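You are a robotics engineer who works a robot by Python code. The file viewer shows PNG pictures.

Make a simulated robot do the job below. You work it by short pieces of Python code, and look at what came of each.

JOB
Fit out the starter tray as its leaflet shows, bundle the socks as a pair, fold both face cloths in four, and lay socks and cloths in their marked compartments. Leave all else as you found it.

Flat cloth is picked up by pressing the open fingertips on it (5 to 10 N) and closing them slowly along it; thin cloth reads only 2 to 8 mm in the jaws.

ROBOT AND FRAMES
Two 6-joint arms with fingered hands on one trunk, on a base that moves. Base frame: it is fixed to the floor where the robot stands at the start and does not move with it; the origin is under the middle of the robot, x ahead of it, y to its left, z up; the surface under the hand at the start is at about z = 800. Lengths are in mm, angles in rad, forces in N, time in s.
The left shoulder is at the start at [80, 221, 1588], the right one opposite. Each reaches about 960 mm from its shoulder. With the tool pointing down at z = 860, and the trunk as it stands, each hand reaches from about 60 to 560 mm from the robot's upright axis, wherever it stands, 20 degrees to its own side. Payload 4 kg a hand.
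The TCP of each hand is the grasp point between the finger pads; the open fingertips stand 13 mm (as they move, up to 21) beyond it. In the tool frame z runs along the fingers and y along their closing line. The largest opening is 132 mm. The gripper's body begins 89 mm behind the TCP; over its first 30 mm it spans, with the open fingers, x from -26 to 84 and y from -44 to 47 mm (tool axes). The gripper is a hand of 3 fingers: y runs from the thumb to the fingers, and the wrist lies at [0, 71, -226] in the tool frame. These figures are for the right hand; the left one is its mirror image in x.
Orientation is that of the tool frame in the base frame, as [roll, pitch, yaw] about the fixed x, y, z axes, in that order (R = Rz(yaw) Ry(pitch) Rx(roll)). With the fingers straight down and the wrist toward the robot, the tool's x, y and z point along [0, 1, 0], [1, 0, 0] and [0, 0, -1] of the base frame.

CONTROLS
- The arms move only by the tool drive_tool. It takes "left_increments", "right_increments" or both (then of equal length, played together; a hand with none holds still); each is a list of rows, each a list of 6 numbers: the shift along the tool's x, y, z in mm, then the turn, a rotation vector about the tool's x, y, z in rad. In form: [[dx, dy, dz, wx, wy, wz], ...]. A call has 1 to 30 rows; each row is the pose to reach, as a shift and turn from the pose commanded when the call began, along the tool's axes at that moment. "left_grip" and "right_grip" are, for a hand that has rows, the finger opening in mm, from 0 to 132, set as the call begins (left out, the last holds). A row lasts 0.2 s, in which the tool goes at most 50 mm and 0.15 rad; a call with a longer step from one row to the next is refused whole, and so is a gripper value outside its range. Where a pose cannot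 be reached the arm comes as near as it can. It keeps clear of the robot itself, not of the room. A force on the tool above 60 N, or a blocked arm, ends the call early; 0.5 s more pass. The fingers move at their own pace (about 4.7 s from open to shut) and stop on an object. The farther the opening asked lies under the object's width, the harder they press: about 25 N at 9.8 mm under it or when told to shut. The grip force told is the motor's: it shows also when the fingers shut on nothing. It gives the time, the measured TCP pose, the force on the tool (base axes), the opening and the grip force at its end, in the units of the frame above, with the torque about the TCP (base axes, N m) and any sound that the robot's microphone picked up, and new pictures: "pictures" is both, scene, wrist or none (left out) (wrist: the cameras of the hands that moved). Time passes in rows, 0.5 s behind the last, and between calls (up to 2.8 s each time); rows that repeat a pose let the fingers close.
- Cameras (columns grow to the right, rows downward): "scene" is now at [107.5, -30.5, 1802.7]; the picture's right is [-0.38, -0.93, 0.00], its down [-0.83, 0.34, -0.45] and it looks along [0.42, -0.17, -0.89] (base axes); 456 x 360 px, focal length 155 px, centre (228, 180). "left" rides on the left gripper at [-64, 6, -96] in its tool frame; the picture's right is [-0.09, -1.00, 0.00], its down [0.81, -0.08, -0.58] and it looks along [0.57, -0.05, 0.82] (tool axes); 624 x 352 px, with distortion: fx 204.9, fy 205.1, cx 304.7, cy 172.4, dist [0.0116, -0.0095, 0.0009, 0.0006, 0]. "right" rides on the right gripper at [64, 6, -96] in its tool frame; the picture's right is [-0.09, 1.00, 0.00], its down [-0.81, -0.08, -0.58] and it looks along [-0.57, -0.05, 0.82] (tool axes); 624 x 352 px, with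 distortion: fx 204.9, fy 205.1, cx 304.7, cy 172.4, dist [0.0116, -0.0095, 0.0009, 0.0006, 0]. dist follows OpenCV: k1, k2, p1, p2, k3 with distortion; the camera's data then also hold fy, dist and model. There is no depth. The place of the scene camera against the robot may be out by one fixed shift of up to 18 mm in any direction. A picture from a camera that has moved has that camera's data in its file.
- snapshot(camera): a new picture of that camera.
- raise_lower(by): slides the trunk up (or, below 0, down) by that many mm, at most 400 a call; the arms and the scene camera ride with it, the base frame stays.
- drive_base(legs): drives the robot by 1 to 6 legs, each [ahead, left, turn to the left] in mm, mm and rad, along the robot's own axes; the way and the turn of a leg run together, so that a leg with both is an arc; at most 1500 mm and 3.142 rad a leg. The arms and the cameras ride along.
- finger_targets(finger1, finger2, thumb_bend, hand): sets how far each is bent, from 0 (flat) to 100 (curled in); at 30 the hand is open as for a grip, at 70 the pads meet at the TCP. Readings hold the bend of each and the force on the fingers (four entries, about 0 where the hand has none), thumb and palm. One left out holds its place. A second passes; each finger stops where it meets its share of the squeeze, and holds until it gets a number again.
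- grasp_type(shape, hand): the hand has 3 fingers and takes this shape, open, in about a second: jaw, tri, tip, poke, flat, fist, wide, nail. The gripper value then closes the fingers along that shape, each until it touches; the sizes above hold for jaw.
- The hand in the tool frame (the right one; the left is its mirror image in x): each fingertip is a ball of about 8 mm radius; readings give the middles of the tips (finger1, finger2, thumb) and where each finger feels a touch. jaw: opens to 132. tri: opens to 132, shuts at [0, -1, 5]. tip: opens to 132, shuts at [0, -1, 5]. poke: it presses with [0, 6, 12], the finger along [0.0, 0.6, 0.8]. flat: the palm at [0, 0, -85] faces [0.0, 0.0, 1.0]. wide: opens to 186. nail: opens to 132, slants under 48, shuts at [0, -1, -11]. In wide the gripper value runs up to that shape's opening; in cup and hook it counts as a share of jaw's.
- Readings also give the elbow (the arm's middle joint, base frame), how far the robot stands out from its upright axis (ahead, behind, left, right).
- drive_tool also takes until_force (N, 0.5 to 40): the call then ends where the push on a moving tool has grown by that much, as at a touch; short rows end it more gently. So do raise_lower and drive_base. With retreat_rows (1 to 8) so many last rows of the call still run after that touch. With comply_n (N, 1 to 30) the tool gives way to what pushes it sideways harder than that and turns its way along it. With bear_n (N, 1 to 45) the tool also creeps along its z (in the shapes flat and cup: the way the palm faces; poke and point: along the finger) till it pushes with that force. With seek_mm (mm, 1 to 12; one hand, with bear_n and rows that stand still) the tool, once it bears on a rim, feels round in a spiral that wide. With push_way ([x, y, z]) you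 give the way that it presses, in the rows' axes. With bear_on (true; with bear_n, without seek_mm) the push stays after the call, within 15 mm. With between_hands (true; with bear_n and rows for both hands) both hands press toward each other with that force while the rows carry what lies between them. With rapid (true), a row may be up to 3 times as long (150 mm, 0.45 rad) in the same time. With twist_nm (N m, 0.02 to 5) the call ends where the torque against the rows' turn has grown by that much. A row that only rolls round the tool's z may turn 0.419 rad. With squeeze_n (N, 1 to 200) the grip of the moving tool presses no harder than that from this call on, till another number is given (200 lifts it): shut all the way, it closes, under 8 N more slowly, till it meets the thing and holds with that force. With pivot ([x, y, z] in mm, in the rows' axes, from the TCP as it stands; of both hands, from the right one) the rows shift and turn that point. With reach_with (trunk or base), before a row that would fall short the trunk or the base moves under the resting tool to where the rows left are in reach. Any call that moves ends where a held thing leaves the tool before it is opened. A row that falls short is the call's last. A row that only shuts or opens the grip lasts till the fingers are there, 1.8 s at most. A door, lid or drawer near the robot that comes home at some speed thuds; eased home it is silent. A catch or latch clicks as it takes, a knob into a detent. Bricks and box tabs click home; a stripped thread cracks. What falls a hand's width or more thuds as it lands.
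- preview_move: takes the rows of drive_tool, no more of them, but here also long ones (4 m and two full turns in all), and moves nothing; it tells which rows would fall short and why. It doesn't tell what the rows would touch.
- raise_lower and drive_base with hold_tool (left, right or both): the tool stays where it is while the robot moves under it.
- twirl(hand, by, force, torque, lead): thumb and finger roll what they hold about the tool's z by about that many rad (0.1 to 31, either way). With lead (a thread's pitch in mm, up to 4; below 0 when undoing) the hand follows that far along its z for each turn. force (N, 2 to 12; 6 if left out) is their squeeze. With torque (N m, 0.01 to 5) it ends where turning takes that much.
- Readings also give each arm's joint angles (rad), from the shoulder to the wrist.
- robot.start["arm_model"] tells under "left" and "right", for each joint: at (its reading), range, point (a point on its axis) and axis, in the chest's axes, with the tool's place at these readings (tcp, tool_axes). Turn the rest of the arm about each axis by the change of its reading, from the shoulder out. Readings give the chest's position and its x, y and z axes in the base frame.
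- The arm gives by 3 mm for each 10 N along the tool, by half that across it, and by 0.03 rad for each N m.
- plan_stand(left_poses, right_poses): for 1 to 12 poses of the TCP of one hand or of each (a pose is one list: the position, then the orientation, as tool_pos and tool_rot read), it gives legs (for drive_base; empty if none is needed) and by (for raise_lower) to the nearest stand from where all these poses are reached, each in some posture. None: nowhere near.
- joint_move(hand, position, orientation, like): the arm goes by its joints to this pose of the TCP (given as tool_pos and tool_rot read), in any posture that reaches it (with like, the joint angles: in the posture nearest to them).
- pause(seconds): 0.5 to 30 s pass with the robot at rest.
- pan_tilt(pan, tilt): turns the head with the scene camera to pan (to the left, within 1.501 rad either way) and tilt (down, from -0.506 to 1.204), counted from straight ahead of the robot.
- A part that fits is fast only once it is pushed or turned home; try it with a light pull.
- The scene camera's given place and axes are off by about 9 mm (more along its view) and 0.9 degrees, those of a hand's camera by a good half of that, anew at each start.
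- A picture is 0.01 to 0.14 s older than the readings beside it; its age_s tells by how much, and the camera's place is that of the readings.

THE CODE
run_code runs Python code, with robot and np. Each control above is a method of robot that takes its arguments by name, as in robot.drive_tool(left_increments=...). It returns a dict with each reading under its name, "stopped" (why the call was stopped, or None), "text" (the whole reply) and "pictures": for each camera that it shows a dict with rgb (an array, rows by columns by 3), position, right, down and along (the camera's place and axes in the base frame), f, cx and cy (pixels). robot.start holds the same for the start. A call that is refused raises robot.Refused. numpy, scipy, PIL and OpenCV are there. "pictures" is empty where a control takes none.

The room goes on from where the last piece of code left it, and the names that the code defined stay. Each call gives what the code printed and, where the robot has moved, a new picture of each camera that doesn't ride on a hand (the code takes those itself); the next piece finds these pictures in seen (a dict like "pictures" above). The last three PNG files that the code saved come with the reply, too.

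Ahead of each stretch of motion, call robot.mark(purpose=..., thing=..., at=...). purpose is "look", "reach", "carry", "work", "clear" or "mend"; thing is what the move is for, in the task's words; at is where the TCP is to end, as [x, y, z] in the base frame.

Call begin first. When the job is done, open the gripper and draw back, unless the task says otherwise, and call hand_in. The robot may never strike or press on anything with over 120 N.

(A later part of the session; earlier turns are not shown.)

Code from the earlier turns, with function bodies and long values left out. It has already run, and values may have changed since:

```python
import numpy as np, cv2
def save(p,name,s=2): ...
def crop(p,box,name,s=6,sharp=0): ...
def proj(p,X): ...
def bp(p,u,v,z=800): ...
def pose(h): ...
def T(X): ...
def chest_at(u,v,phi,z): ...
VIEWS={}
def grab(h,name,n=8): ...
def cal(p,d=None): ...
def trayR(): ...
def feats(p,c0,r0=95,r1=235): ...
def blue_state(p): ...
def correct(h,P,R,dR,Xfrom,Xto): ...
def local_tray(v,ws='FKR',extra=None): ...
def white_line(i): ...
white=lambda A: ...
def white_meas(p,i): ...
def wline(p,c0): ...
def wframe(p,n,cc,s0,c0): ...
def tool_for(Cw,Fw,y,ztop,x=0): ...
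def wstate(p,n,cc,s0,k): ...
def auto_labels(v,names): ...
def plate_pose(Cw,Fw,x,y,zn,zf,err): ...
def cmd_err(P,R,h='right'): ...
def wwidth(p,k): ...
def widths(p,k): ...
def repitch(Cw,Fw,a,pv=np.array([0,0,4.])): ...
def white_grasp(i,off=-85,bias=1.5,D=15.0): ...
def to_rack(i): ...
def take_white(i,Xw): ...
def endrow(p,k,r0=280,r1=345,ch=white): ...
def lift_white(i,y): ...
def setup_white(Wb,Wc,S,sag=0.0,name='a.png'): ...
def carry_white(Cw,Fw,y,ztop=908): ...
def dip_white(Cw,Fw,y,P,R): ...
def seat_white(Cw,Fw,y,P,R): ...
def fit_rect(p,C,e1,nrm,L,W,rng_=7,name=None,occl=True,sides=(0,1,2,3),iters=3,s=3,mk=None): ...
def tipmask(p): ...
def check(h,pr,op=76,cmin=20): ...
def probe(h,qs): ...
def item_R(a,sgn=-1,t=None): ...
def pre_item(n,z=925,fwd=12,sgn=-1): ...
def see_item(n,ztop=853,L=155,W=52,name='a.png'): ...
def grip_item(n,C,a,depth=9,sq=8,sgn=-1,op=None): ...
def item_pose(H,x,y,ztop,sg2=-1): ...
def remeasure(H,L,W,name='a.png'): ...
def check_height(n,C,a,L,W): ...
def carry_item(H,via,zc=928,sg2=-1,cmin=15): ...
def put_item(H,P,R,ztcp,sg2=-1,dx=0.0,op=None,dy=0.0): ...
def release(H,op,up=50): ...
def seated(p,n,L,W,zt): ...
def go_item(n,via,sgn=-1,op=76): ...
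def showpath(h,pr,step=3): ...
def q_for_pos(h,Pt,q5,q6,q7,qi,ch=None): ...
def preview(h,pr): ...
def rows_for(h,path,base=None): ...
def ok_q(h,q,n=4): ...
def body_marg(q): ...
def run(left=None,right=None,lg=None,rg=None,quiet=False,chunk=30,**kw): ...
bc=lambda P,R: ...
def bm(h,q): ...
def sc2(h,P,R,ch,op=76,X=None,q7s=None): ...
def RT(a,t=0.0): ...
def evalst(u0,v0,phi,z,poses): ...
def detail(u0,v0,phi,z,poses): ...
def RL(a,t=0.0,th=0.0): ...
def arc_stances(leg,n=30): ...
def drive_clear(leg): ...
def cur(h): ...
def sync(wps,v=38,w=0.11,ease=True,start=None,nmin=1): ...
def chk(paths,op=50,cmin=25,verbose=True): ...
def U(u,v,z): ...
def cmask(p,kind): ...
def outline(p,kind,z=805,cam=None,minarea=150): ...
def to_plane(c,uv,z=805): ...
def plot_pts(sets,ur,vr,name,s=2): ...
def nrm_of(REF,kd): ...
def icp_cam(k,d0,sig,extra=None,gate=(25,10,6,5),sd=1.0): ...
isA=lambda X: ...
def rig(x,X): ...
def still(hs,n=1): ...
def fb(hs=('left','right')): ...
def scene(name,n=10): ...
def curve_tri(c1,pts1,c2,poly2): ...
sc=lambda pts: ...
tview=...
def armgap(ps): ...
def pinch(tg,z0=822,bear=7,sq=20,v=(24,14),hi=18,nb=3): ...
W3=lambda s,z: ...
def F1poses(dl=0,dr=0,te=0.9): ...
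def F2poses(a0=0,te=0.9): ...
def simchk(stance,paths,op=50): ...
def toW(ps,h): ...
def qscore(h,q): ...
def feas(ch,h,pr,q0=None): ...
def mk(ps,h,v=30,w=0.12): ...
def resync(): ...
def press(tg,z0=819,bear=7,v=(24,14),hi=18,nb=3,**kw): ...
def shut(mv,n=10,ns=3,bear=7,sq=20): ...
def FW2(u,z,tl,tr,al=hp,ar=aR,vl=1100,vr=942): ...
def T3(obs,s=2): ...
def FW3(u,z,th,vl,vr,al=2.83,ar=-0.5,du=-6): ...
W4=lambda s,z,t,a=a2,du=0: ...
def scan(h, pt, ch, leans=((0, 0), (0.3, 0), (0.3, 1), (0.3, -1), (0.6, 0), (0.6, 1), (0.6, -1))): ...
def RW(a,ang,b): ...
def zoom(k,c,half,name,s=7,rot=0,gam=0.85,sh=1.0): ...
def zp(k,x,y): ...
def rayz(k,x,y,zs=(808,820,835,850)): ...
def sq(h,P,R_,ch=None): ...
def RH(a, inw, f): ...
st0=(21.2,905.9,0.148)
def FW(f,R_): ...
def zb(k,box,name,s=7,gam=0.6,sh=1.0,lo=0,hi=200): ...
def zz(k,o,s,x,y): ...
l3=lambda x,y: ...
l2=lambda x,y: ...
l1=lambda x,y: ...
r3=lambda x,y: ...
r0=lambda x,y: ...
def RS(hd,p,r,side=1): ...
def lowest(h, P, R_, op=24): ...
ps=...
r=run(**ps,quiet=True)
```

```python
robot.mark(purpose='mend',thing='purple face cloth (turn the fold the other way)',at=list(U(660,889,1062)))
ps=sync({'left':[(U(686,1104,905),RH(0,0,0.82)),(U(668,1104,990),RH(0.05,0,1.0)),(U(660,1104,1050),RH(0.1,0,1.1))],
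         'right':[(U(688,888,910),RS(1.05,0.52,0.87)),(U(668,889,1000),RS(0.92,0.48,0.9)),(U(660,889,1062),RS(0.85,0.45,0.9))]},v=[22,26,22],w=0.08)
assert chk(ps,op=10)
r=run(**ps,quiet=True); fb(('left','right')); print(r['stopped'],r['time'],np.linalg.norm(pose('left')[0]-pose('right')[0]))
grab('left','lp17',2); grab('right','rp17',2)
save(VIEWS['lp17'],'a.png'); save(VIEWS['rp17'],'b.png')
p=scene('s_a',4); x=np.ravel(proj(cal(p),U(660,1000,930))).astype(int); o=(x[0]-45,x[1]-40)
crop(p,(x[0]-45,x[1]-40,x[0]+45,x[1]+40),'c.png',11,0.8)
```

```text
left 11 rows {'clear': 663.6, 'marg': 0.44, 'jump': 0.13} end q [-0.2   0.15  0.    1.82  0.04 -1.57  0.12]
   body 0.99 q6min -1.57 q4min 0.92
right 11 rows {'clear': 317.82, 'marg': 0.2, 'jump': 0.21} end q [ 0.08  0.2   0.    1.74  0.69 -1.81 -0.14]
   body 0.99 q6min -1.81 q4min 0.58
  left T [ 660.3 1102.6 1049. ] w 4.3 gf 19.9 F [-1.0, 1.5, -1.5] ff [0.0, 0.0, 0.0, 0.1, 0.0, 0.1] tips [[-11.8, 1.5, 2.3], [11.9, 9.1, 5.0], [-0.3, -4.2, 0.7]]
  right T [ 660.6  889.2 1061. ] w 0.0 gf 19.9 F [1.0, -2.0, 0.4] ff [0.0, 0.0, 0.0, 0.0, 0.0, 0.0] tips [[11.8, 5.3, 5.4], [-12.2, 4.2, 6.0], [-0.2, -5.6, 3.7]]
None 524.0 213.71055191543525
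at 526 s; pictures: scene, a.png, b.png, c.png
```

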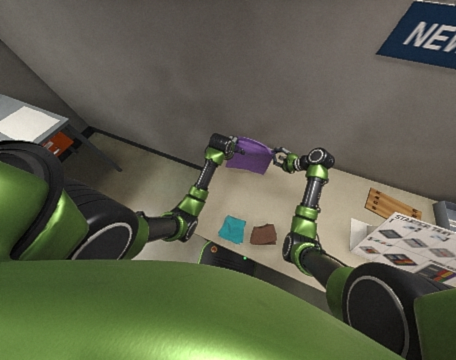

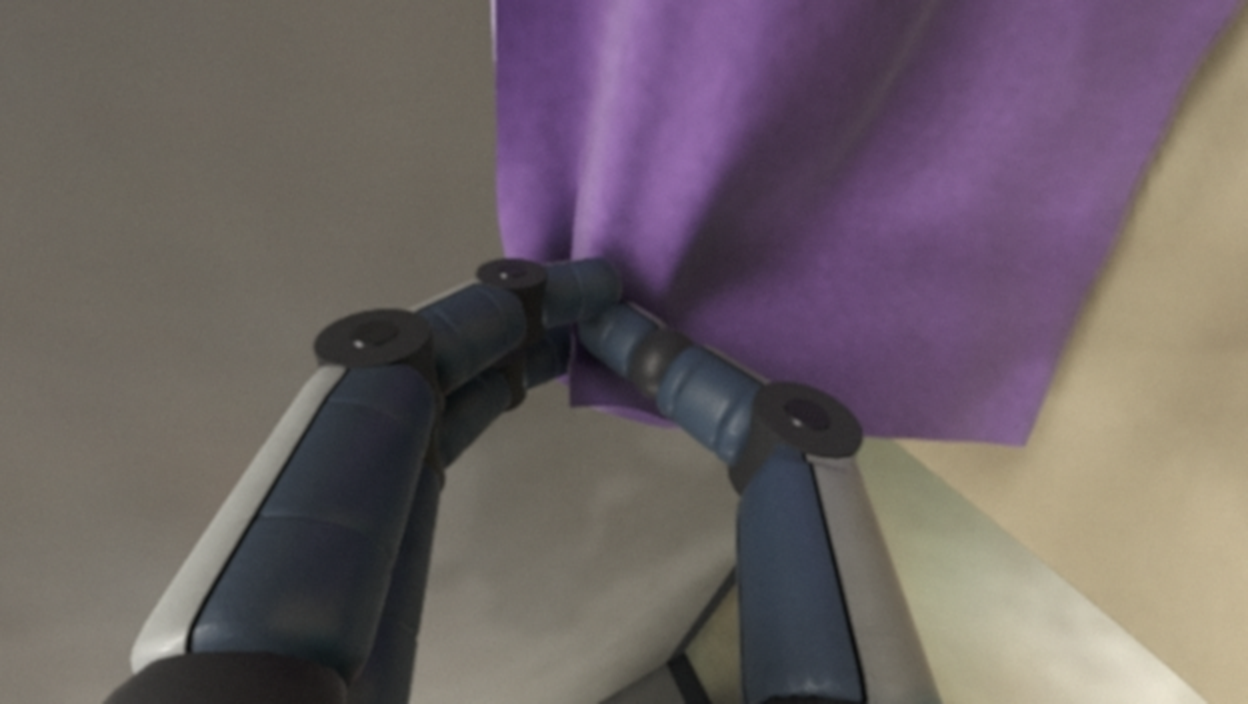

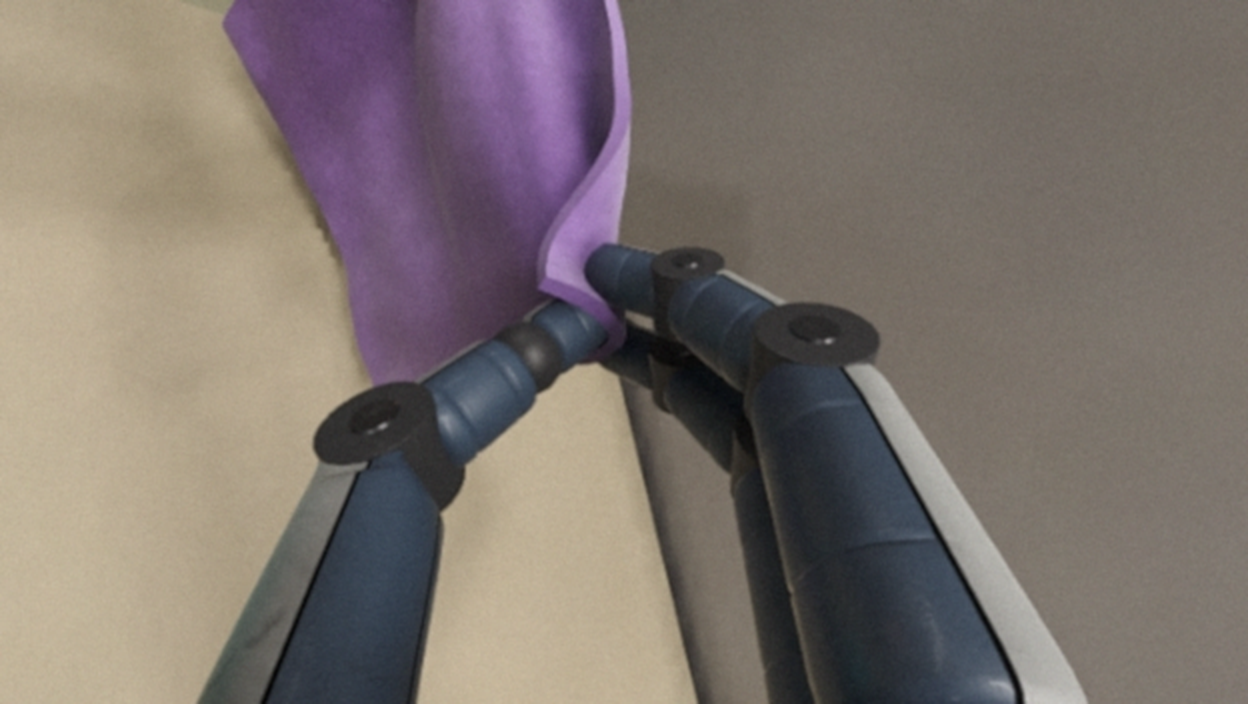

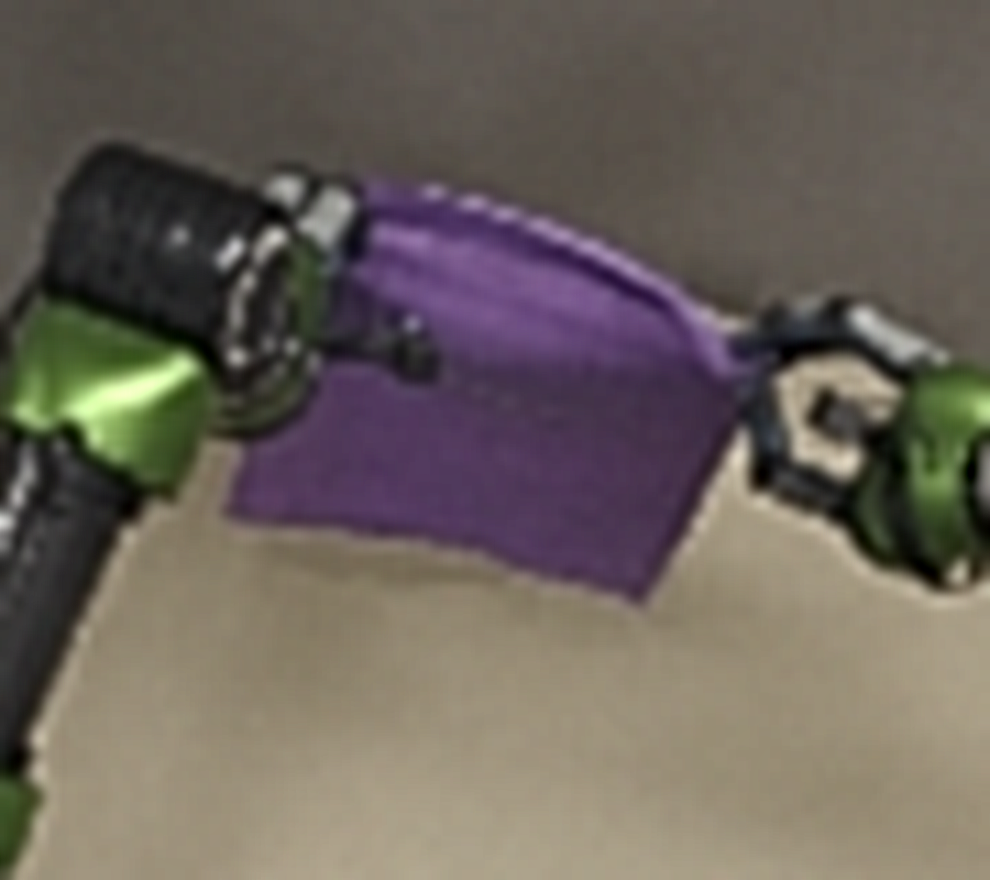

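```python
p=scene('s_a',4); grab('left','lp17',3); grab('right','rp17',3)
sp=lambda x_,y_:('s_a',2*(o[0]+x_/11)-1,2*(o[1]+y_/11)-1)
print(T3([('lp17',1025,444),('rp17',223,19),sp(226,515)]))
c=cal(p)
for q in [(642,603),(450,545)]: print(q,[np.round(T(bp(c,o[0]+q[0]/11-.5,o[1]+q[1]/11-.5,z))[:2]).tolist() for z in (815,830,845)])
c=cal(VIEWS['rp17'])
for q in [(374,384),(345,260)]: print(q,[np.round(T(bp(c,q[0]/2-.5,q[1]/2-.5,z))[:2]).tolist() for z in (815,830,845)])
save(VIEWS['lp17'],'a.png',1); save(VIEWS['rp17'],'b.png',1)
```

```text
(array([ 592.9, 1138.3,  875.9]), [[-5.7, -2.7], [-3.1, -1.6], [0.1, 0.3]])
(642, 603) [[670.0, 902.0], [661.0, 902.0], [652.0, 902.0]]
(450, 545) [[663.0, 1021.0], [654.0, 1020.0], [645.0, 1018.0]]
(374, 384) [[661.0, 924.0], [657.0, 921.0], [654.0, 918.0]]
(345, 260) [[653.0, 1018.0], [650.0, 1011.0], [647.0, 1004.0]]
at 526 s; pictures: a.png, b.png
```

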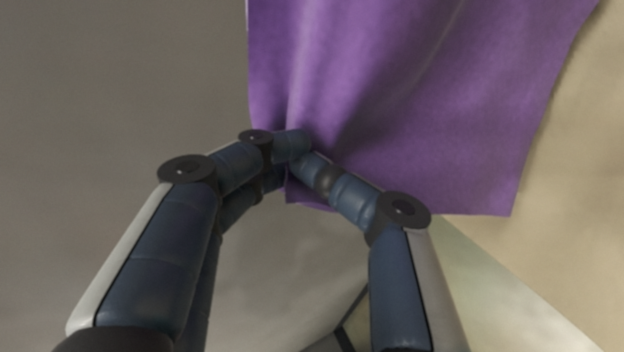

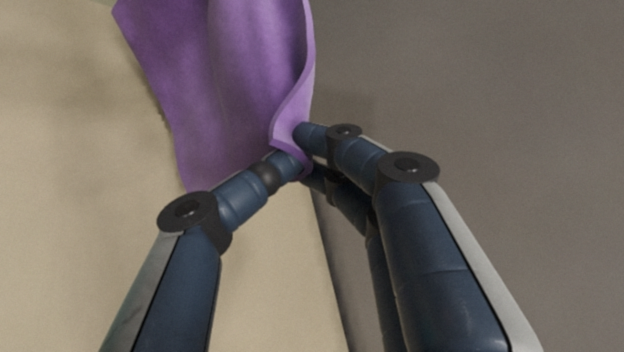

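```python
wp=[(648,1036),(595,1000),(530,945),(462,884)]
ps=sync({'left':[(U(u+d,1104,z-e),RH(0.05,0,f)) for (u,z),d,e,f in zip(wp,(0,2,6,9),(12,11,9,6),(1.1,1.08,1.02,0.95))],
         'right':[(U(u,888.5,z),RS(hd,0.47,0.95)) for (u,z),hd in zip(wp,(0.86,0.92,1.0,1.1))]},v=[12,18,20,18],w=0.08)
assert chk(ps,op=10)
robot.mark(purpose='work',thing='purple face cloth (lay its lower half flat)',at=list(U(462,888,884)))
r=run(**ps,quiet=True); fb(('left','right')); print(r['stopped'],r['time'],np.linalg.norm(pose('left')[0]-pose('right')[0]))
grab('left','lp18',3); grab('right','rp18',3)
save(VIEWS['lp18'],'a.png'); save(VIEWS['rp18'],'b.png')
p=scene('s_a',8)
tview(['s_a'],(400,720),(840,1200),'c.png',s=2.8,z=808)
```

```text
left 17 rows {'clear': 663.64, 'marg': 0.46, 'jump': 0.04} end q [-0.24 -0.31  0.    1.86  0.01 -1.3   0.13]
   body 0.54 q6min -1.55 q4min 1.8
right 17 rows {'clear': 327.69, 'marg': 0.2, 'jump': 0.04} end q [ 0.09 -0.23  0.    1.71  0.61 -1.59 -0.66]
   body 0.56 q6min -1.8 q4min 1.71
  left T [ 471.  1103.8  876.7] w 4.3 gf 19.8 F [-0.4, 0.2, -0.7] ff [0.0, 0.0, 0.0, 0.1, 0.1, 0.1] tips [[-11.8, 1.5, 2.3], [11.9, 9.1, 5.0], [-0.3, -4.2, 0.7]]
  right T [462.3 889.  882.6] w 0.0 gf 19.6 F [0.9, -2.6, 1.5] ff [0.0, 0.1, 0.0, 0.1, 0.0, 0.1] tips [[11.8, 5.3, 5.4], [-12.2, 4.2, 6.0], [-0.2, -5.6, 3.7]]
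None 529.6 215.04183313950804
at 530 s; pictures: scene, a.png, b.png, c.png
```

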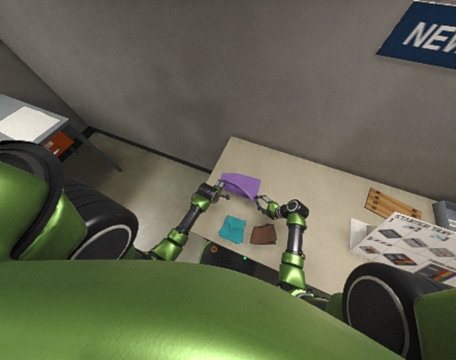

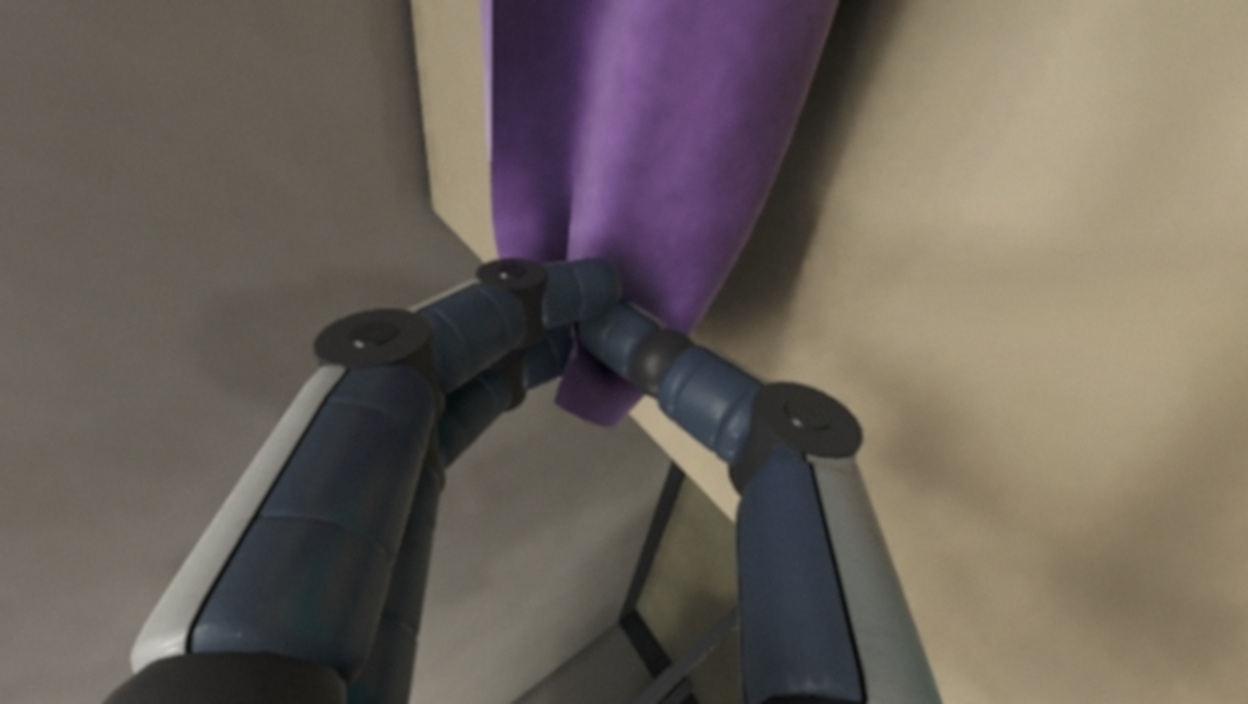

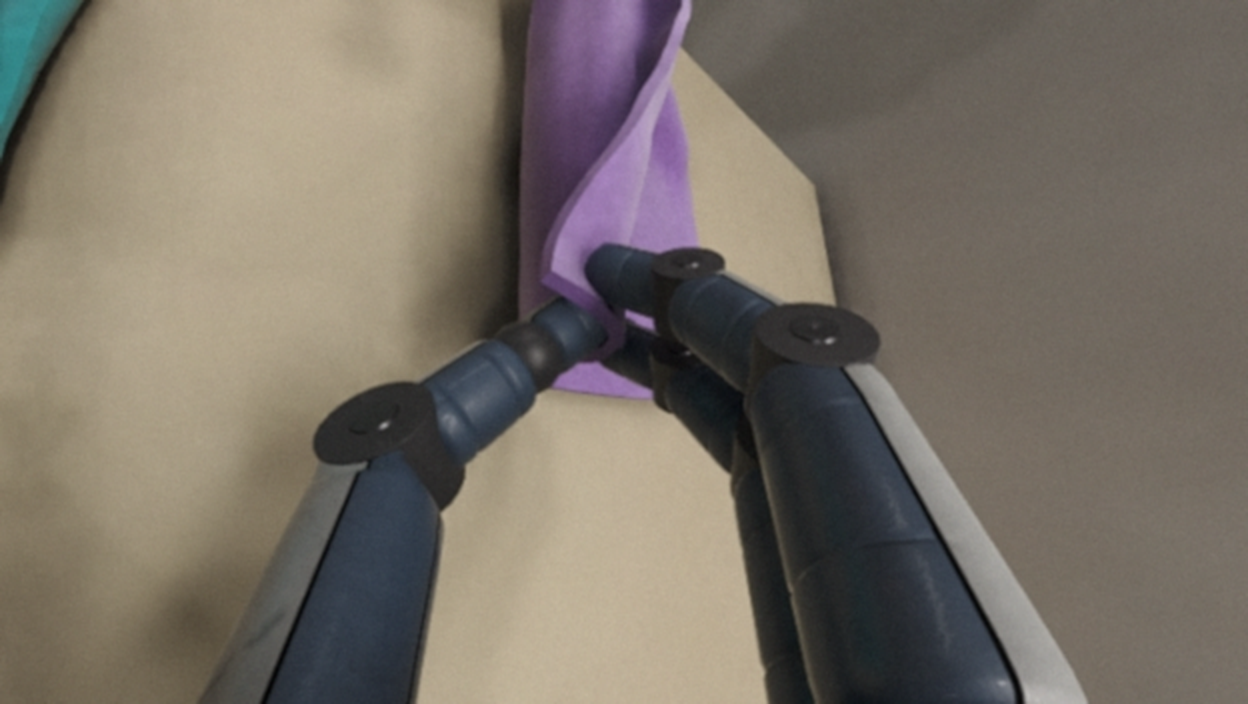

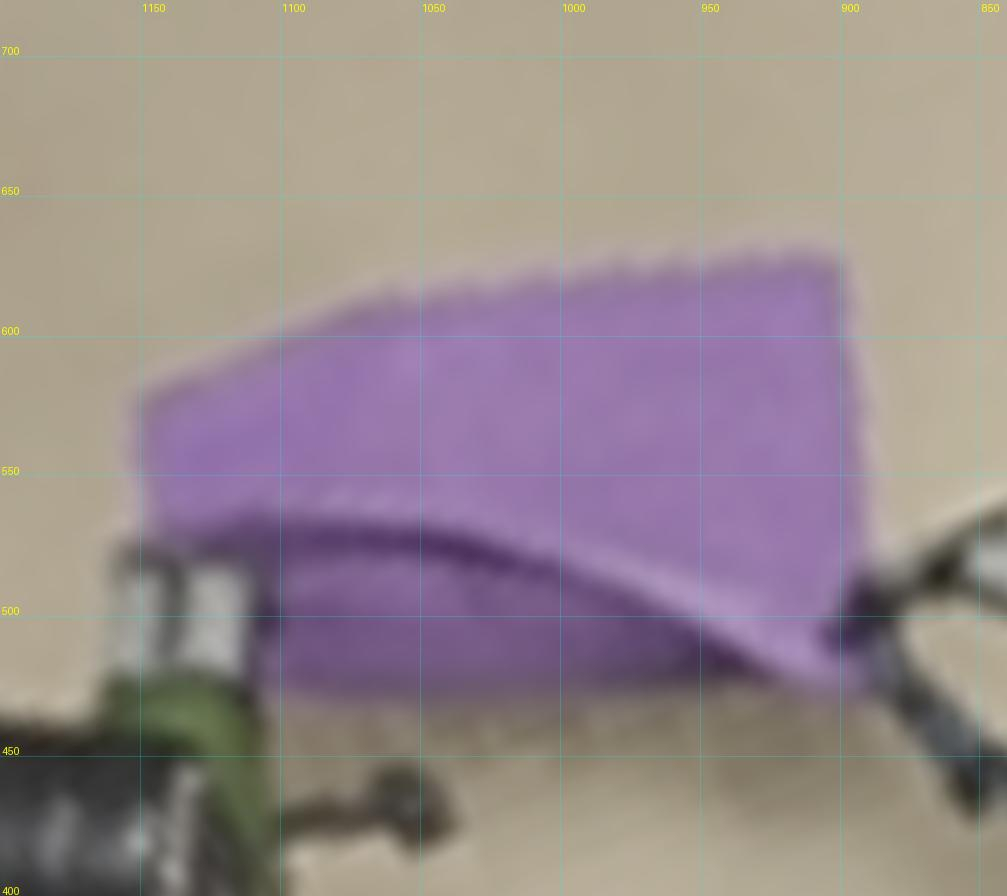

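```python
ps=sync({'left':[(U(406,1106,878),RH(0.05,0,0.92))],'right':[(U(390,891,882),RS(1.1,0.5,0.95))]},v=12,w=0.08)
assert chk(ps,op=10)
r=run(**ps,quiet=True); fb(('left','right')); print(r['stopped'],r['time'],np.linalg.norm(pose('left')[0]-pose('right')[0]))
grab('left','lp19',3); grab('right','rp19',3)
save(VIEWS['lp19'],'a.png'); save(VIEWS['rp19'],'b.png')
p=scene('s_a',12)
tview(['s_a'],(320,640),(840,1200),'c.png',s=2.8,z=808)
```

```text
left 8 rows {'clear': 671.42, 'marg': 0.59, 'jump': 0.02} end q [-0.26 -0.46  0.    1.98  0.01 -1.29  0.15]
   body 0.38 q6min -1.3 q4min 1.86
right 8 rows {'clear': 329.65, 'marg': 0.42, 'jump': 0.03} end q [ 0.04 -0.41  0.    1.85  0.59 -1.55 -0.63]
   body 0.4 q6min -1.59 q4min 1.71
  left T [ 405.5 1106.3  877. ] w 4.3 gf 20.1 F [-1.1, 0.3, -0.1] ff [0.1, 0.0, 0.0, 0.0, 0.0, 0.1] tips [[-11.8, 1.5, 2.3], [11.9, 9.1, 5.0], [-0.3, -4.2, 0.7]]
  right T [389.9 891.8 881.3] w 0.0 gf 20.1 F [1.0, -2.0, 1.0] ff [0.0, 0.0, 0.0, 0.0, 0.1, 0.1] tips [[11.8, 5.3, 5.4], [-12.2, 4.2, 6.0], [-0.2, -5.6, 3.7]]
None 531.7 215.0318348524236
at 532 s; pictures: scene, a.png, b.png, c.png
```

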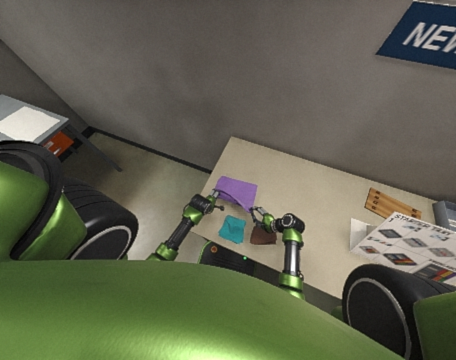

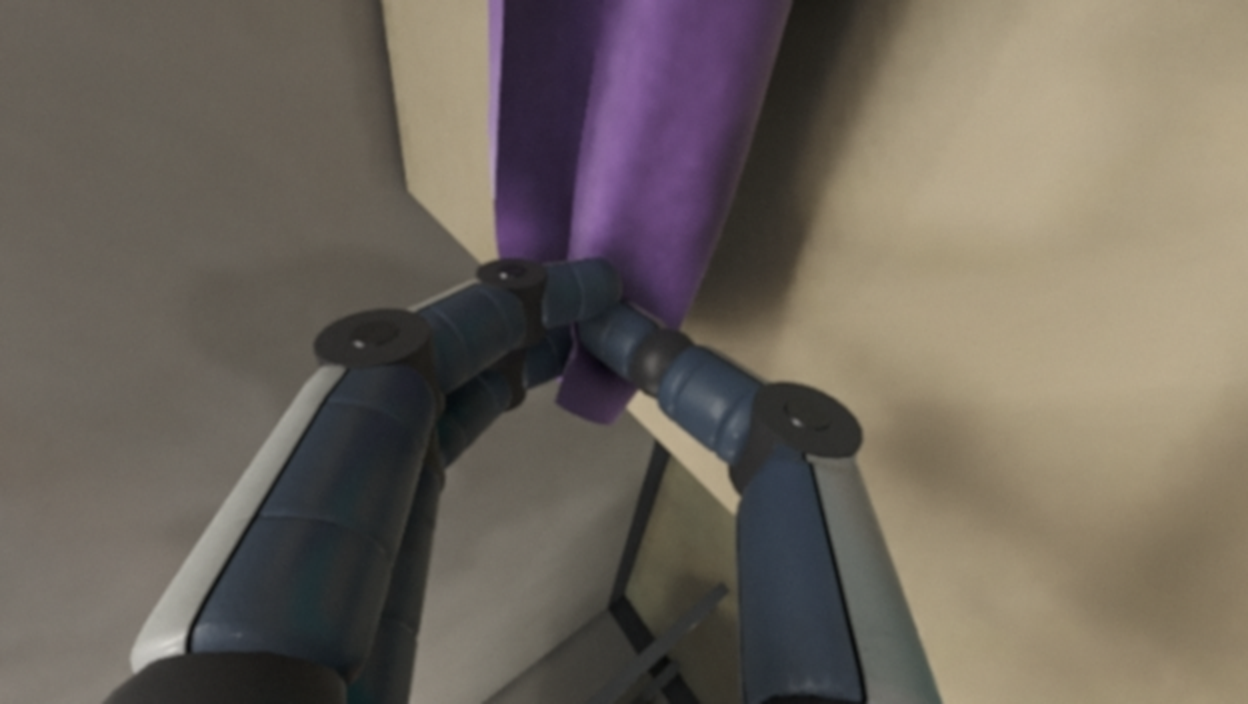

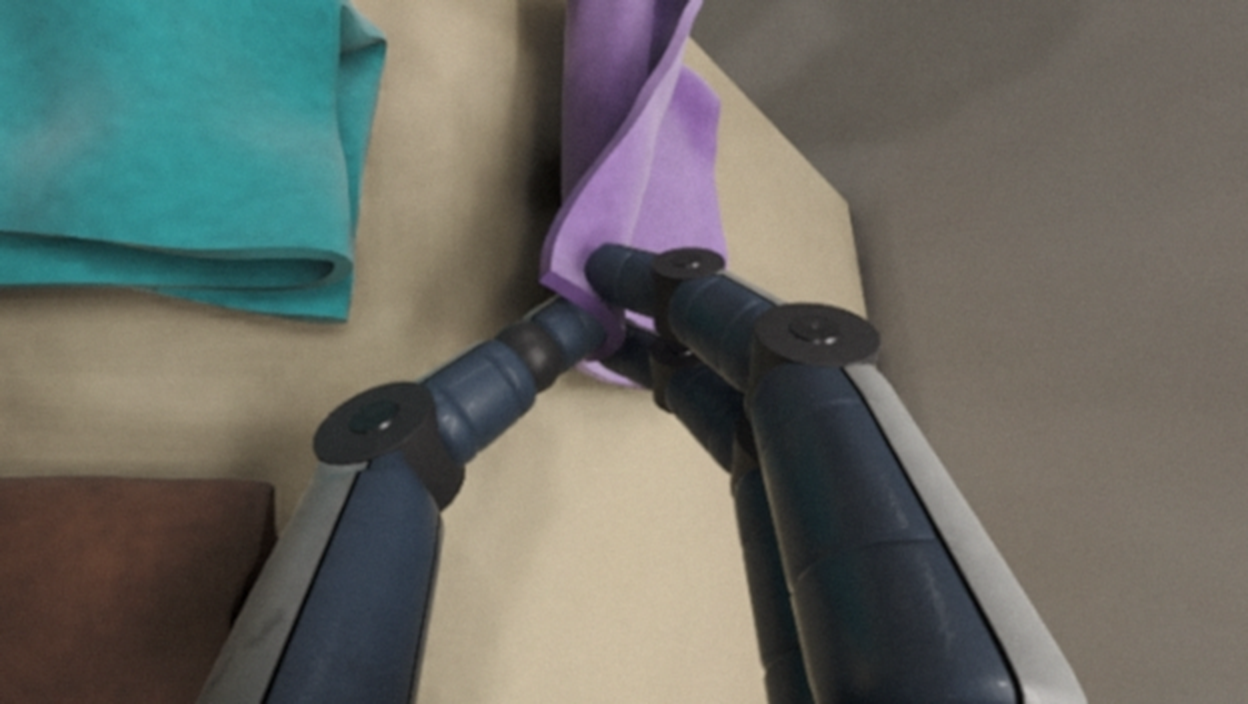

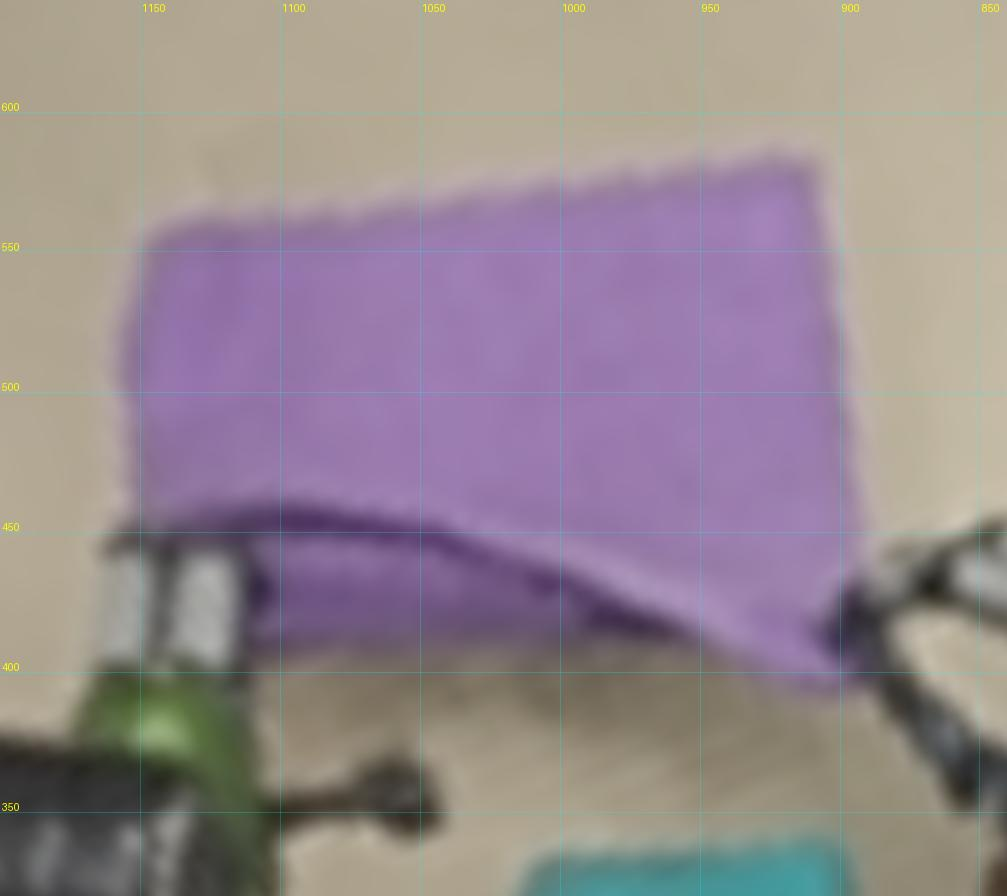

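```python
for r_ in (0.85,0.4,0.0,-0.4): print(r_,[(float((sq('right',(542,910,838),RS(hd,0.6,r_)) or (-9,))[0]),lowest('right',U(542,910,838),RS(hd,0.6,r_))) for hd in(1.0,1.2)])
RRe=RS(1.15,0.6,0.2); RLe=RH(0.08,0,0.62)
ps=sync({'left':[(U(430,1111,866),RH(0.08,0,0.85)),(U(470,1117,860),RH(0.08,0,0.74)),(U(508,1123,838),RLe)],
         'right':[(U(432,896,868),RS(1.12,0.53,0.75)),(U(488,903,862),RS(1.14,0.57,0.47)),(U(542,910,838),RRe)]},v=[12,14,11],w=0.07)
print(np.round([np.linalg.norm(a[0]-b[0]) for a,b in zip(ps['left'],ps['right'])]))
assert chk(ps,op=10)
robot.mark(purpose='work',thing='purple face cloth (first fold)',at=list(U(542,910,838)))
r=run(**ps,quiet=True); fb(('left','right')); print(r['stopped'],r['time'],np.linalg.norm(pose('left')[0]-pose('right')[0]))
grab('left','lp20',3); grab('right','rp20',3)
save(VIEWS['lp20'],'a.png'); save(VIEWS['rp20'],'b.png')
p=scene('s_a',12)
tview(['s_a'],(360,640),(840,1200),'c.png',s=2.8,z=815)
```

```text
0.85 [(3.3, 815), (3.0, 815)]
0.4 [(3.0, 821), (2.5, 821)]
0.0 [(2.8, 817), (2.2, 817)]
-0.4 [(2.6, 812), (2.1, 812)]
[215. 215. 215. 215. 215. 215. 215. 215. 215. 215. 215. 215. 215. 216. 216.]
left 15 rows {'clear': 681.69, 'marg': 0.37, 'jump': 0.04} end q [-0.16 -0.02  0.    1.58  0.05 -1.63  0.08]
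   body 0.4 q6min -1.63 q4min 1.58
right 15 rows {'clear': 317.39, 'marg': 0.28, 'jump': 0.07} end q [ 0.09  0.14  0.    1.13  0.92 -1.7  -0.17]
   body 0.42 q6min -1.73 q4min 1.13
  left T [ 507.7 1122.9  837.1] w 4.3 gf 20.0 F [-0.6, 0.2, -0.4] ff [0.1, 0.1, 0.1, 0.0, 0.0, 0.0] tips [[-11.8, 1.5, 2.3], [11.9, 9.1, 5.0], [-0.3, -4.2, 0.7]]
  right T [541.9 910.4 836.9] w 0.0 gf 20.2 F [-0.3, -2.6, 0.6] ff [0.0, 0.0, 0.0, 0.0, 0.1, 0.0] tips [[11.8, 5.3, 5.4], [-11.7, 3.2, 5.4], [-0.2, -5.6, 3.7]]
None 535.3 215.24304866824394
at 535 s; pictures: scene, a.png, b.png, c.png
```

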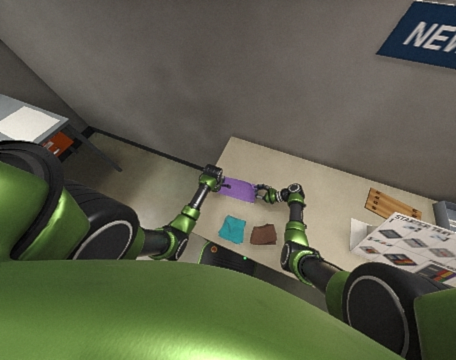

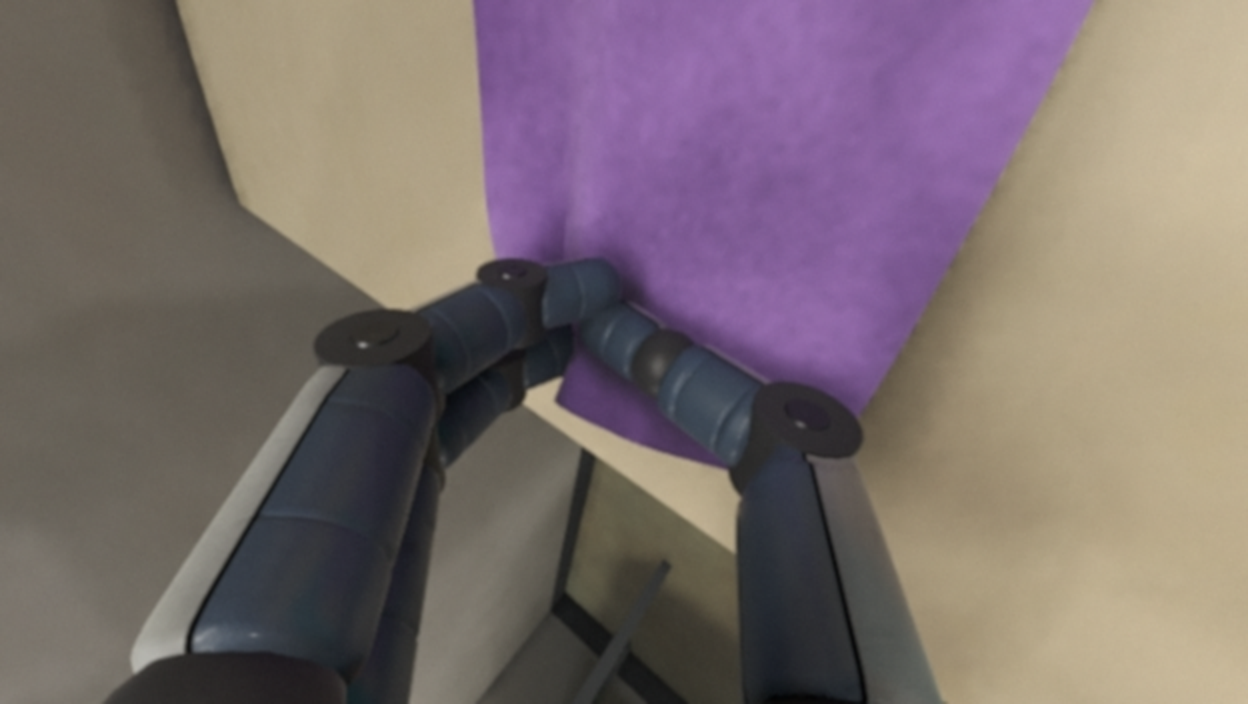

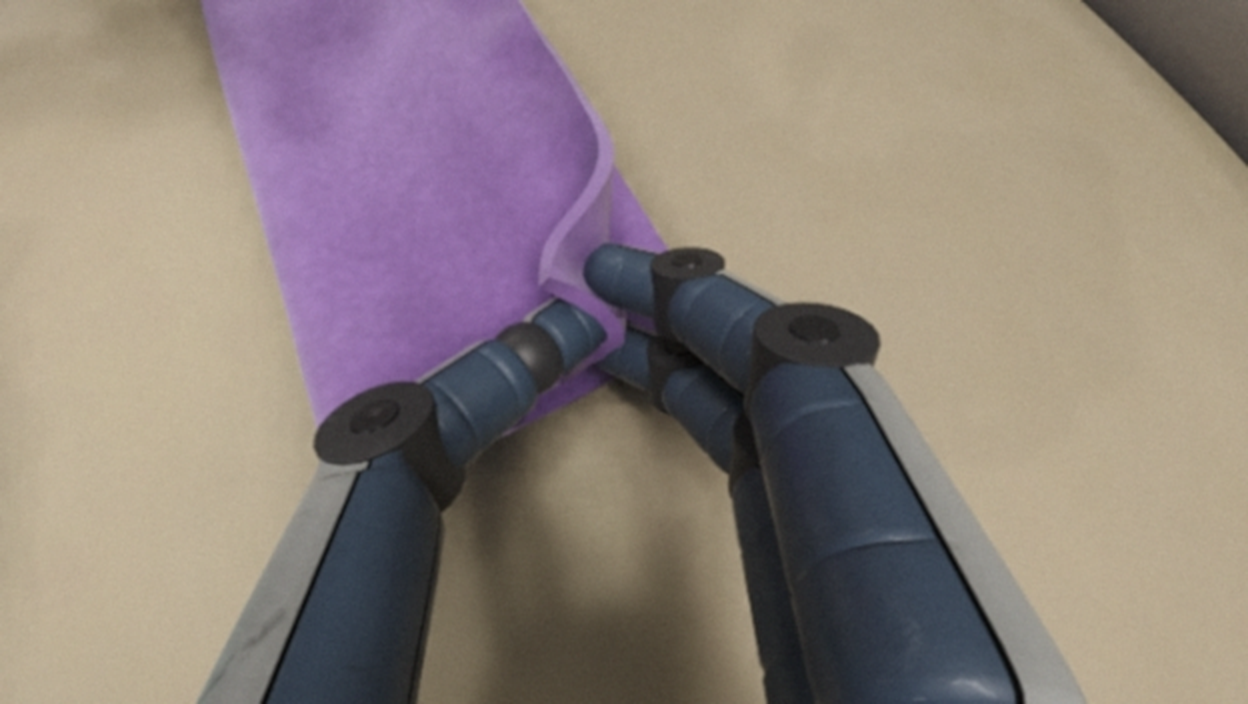

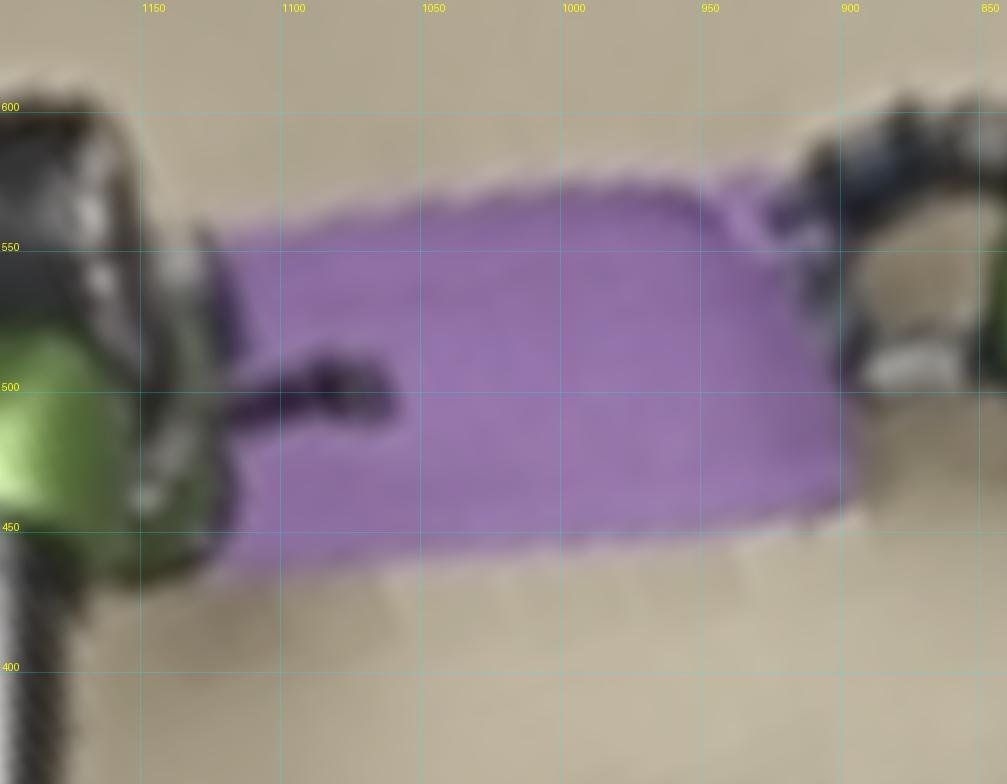

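```python
for z in (1400,1482,1540,1585):
    c_=chest_at(*st0,z)
    for a in (0.11,-0.1,np.pi+0.11):
        sg=1 if abs(a)<1 else -1
        seq=[((497,1133,815),0),((502,1090,880),0.35),((508,1030,895),0.8),((512,995,860),1.15),((514,975,847),1.33)]
        print(z,round(a,2),[ (lambda s:(s[0].item(),s[1][5],s[1][6]) if s else None)(sq('right',P,RT(a,sg*t),c_)) for P,t in seq])
    for a in (0.11,np.pi+0.11,np.pi-0.1):
        sg=-1 if abs(a)<1 else 1
        seq=[((518,927,815),0),((513,970,880),0.35),((507,1030,895),0.8),((503,1065,860),1.15),((501,1085,847),1.33)]
        print('   L',z,round(a,2),[ (lambda s:(s[0].item(),s[1][5],s[1][6]) if s else None)(sq('left',P,RT(a,sg*t),c_)) for P,t in seq])
```

```text
1400 0.11 [(0.7, -1.83, 0.68), (-0.9, -2.12, 0.63), (-1.1, -2.13, 0.3), (-0.7, -2.1, -0.16), (-0.8, -2.1, -0.45)]
1400 -0.1 [(1.1, -1.81, 0.88), (-0.0, -2.01, 0.83), (0.2, -1.99, 0.46), (0.5, -1.95, -0.01), (0.3, -1.97, -0.28)]
1400 3.25 [(2.9, -1.17, -2.18), (4.2, -1.11, -2.32), (3.3, -0.83, -2.61), (-0.7, -0.71, 3.09), (1.6, -0.8, 2.81)]
   L 1400 0.11 [(-1.1, -2.14, 0.58), None, None, (-2.4, -2.29, -0.38), (-1.1, -2.0, -0.96)]
   L 1400 3.25 [(3.8, -1.14, -2.44), (3.0, -1.11, -2.64), (0.1, -1.03, -3.0), (0.6, -1.06, 2.92), (1.9, -1.15, 2.77)]
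   L 1400 3.04 [(2.6, -1.06, -2.69), (0.7, -1.13, -2.91), (-0.8, -1.19, 3.1), (1.4, -1.25, 2.84), (2.4, -1.34, 2.72)]
1482 0.11 [None, (0.8, -1.91, 0.45), (0.3, -1.98, 0.07), (0.6, -1.87, -0.54), None]
1482 -0.1 [None, (1.5, -1.83, 0.65), (1.3, -1.85, 0.24), (1.6, -1.81, -0.3), None]
1482 3.25 [(1.9, -0.94, -2.0), (3.6, -0.88, -2.25), (1.9, -0.61, -2.77), (2.6, -0.65, 2.69), (2.1, -0.84, 2.41)]
   L 1482 0.11 [(0.9, -1.81, 0.46), (-0.8, -2.11, 0.28), (-1.3, -2.17, -0.15), None, None]
   L 1482 3.25 [(3.0, -0.92, -2.31), (3.0, -0.87, -2.65), (-0.7, -0.86, 3.08), (2.7, -1.0, 2.62), (1.7, -1.15, 2.42)]
   L 1482 3.04 [(3.1, -0.83, -2.6), (0.2, -0.9, -2.98), (1.0, -1.04, 2.89), (2.2, -1.18, 2.54), (0.5, -1.31, 2.26)]
1540 0.11 [None, (1.0, -1.69, 0.3), (1.5, -1.82, -0.11), None, None]
1540 -0.1 [None, (1.6, -1.65, 0.51), (2.2, -1.72, 0.08), None, None]
1540 3.25 [(0.4, -0.69, -1.68), (3.0, -0.71, -2.18), (0.2, -0.47, -2.97), (1.9, -0.67, 2.32), None]
   L 1540 0.11 [None, (0.7, -1.92, 0.17), (0.2, -1.98, -0.31), None, None]
   L 1540 3.25 [(2.3, -0.75, -2.17), (2.9, -0.7, -2.65), (1.0, -0.75, 2.89), (1.6, -0.98, 2.34), None]
   L 1540 3.04 [(2.4, -0.64, -2.49), (-0.3, -0.73, -3.04), (2.5, -0.94, 2.71), (0.6, -1.14, 2.18), None]
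1585 0.11 [None, None, None, None, None]
1585 -0.1 [None, None, (1.3, -1.59, -0.09), None, None]
1585 3.25 [None, (2.4, -0.56, -2.1), (-0.3, -0.37, 3.03), (0.4, -0.8, 1.88), None]
   L 1585 0.11 [None, (0.9, -1.72, 0.06), None, None, None]
   L 1585 3.25 [(1.4, -0.59, -1.97), (2.9, -0.56, -2.65), (2.6, -0.67, 2.69), None, None]
   L 1585 3.04 [(1.6, -0.47, -2.32), (-0.9, -0.59, -3.11), (2.4, -0.86, 2.52), None, None]
at 535 s; pictures: none, as the robot has not moved
```

```python
seqLR=[((497,1133,815),0),((502,1090,880),0.35),((508,1030,895),0.8),((512,995,860),1.15),((514,975,847),1.33)]
seqRL=[((518,927,815),0),((513,970,880),-0.35),((507,1030,895),-0.8),((503,1065,860),-1.15),((501,1085,847),-1.33)]
def seqscore(h,seq,a,c_):
    sg=1 if np.cos(a)>0 else -1; s=9; q7=[]
    for P,t in seq:
        x,q=sc2(h,U(*P),RT(a,sg*t),c_)
        if q is None: return -9
        s=min(s,x); q7.append(q[6])
    if np.abs(np.diff(q7)).max()>2: return -5
    return s
for z in (1380,1420,1450,1482):
    c_=chest_at(*st0,z)
    print(z,[(h[0],nm,round(a,1),round(float(seqscore(h,sq_,a,c_)),1)) for h in('left','right') for nm,sq_ in(('LR',seqLR),('RL',seqRL)) for a in(0.11,3.25)])
res=[]
for u0 in (-100,-60,-20,21):
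  for v0 in (860,906,950):
    for ph in (0.15,0.3,0.45):
      for z in (1420,1455,1482):
        res.append((round(float(seqscore('right',seqLR,0.11,chest_at(u0,v0,ph,z))),2),u0,v0,ph,z))
print(sorted(res,reverse=True)[:20])
```

```text
1380 [('l', 'LR', 0.1, -9.0), ('l', 'LR', 3.2, -9.0), ('l', 'RL', 0.1, -9.0), ('l', 'RL', 3.2, -5.0), ('r', 'LR', 0.1, -1.3), ('r', 'LR', 3.2, -5.0), ('r', 'RL', 0.1, -9.0), ('r', 'RL', 3.2, -9.0)]
1420 [('l', 'LR', 0.1, -9.0), ('l', 'LR', 3.2, -9.0), ('l', 'RL', 0.1, -9.0), ('l', 'RL', 3.2, -5.0), ('r', 'LR', 0.1, -9.0), ('r', 'LR', 3.2, -5.0), ('r', 'RL', 0.1, -9.0), ('r', 'RL', 3.2, -9.0)]
1450 [('l', 'LR', 0.1, -9.0), ('l', 'LR', 3.2, -9.0), ('l', 'RL', 0.1, -9.0), ('l', 'RL', 3.2, -5.0), ('r', 'LR', 0.1, -9.0), ('r', 'LR', 3.2, -5.0), ('r', 'RL', 0.1, -9.0), ('r', 'RL', 3.2, -9.0)]
1482 [('l', 'LR', 0.1, -9.0), ('l', 'LR', 3.2, -9.0), ('l', 'RL', 0.1, -9.0), ('l', 'RL', 3.2, -5.0), ('r', 'LR', 0.1, -9.0), ('r', 'LR', 3.2, -5.0), ('r', 'RL', 0.1, -9.0), ('r', 'RL', 3.2, -9.0)]
[(-0.18, 21, 860, 0.45, 1455), (-0.46, 21, 906, 0.45, 1482), (-0.55, 21, 906, 0.3, 1455), (-0.69, 21, 860, 0.45, 1420), (-0.74, -20, 860, 0.45, 1420), (-0.9, 21, 906, 0.45, 1455), (-1.08, 21, 906, 0.3, 1420), (-1.13, 21, 950, 0.45, 1482), (-1.22, 21, 950, 0.3, 1455), (-1.41, 21, 906, 0.45, 1420), (-1.44, 21, 950, 0.15, 1420), (-1.44, -20, 906, 0.45, 1420), (-1.59, 21, 950, 0.45, 1455), (-1.69, -20, 950, 0.3, 1420), (-1.76, 21, 950, 0.3, 1420), (-2.1, -20, 950, 0.45, 1420), (-2.12, 21, 950, 0.45, 1420), (-9.0, 21, 950, 0.3, 1482), (-9.0, 21, 950, 0.15, 1482), (-9.0, 21, 950, 0.15, 1455)]
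at 535 s; pictures: none, as the robot has not moved
```

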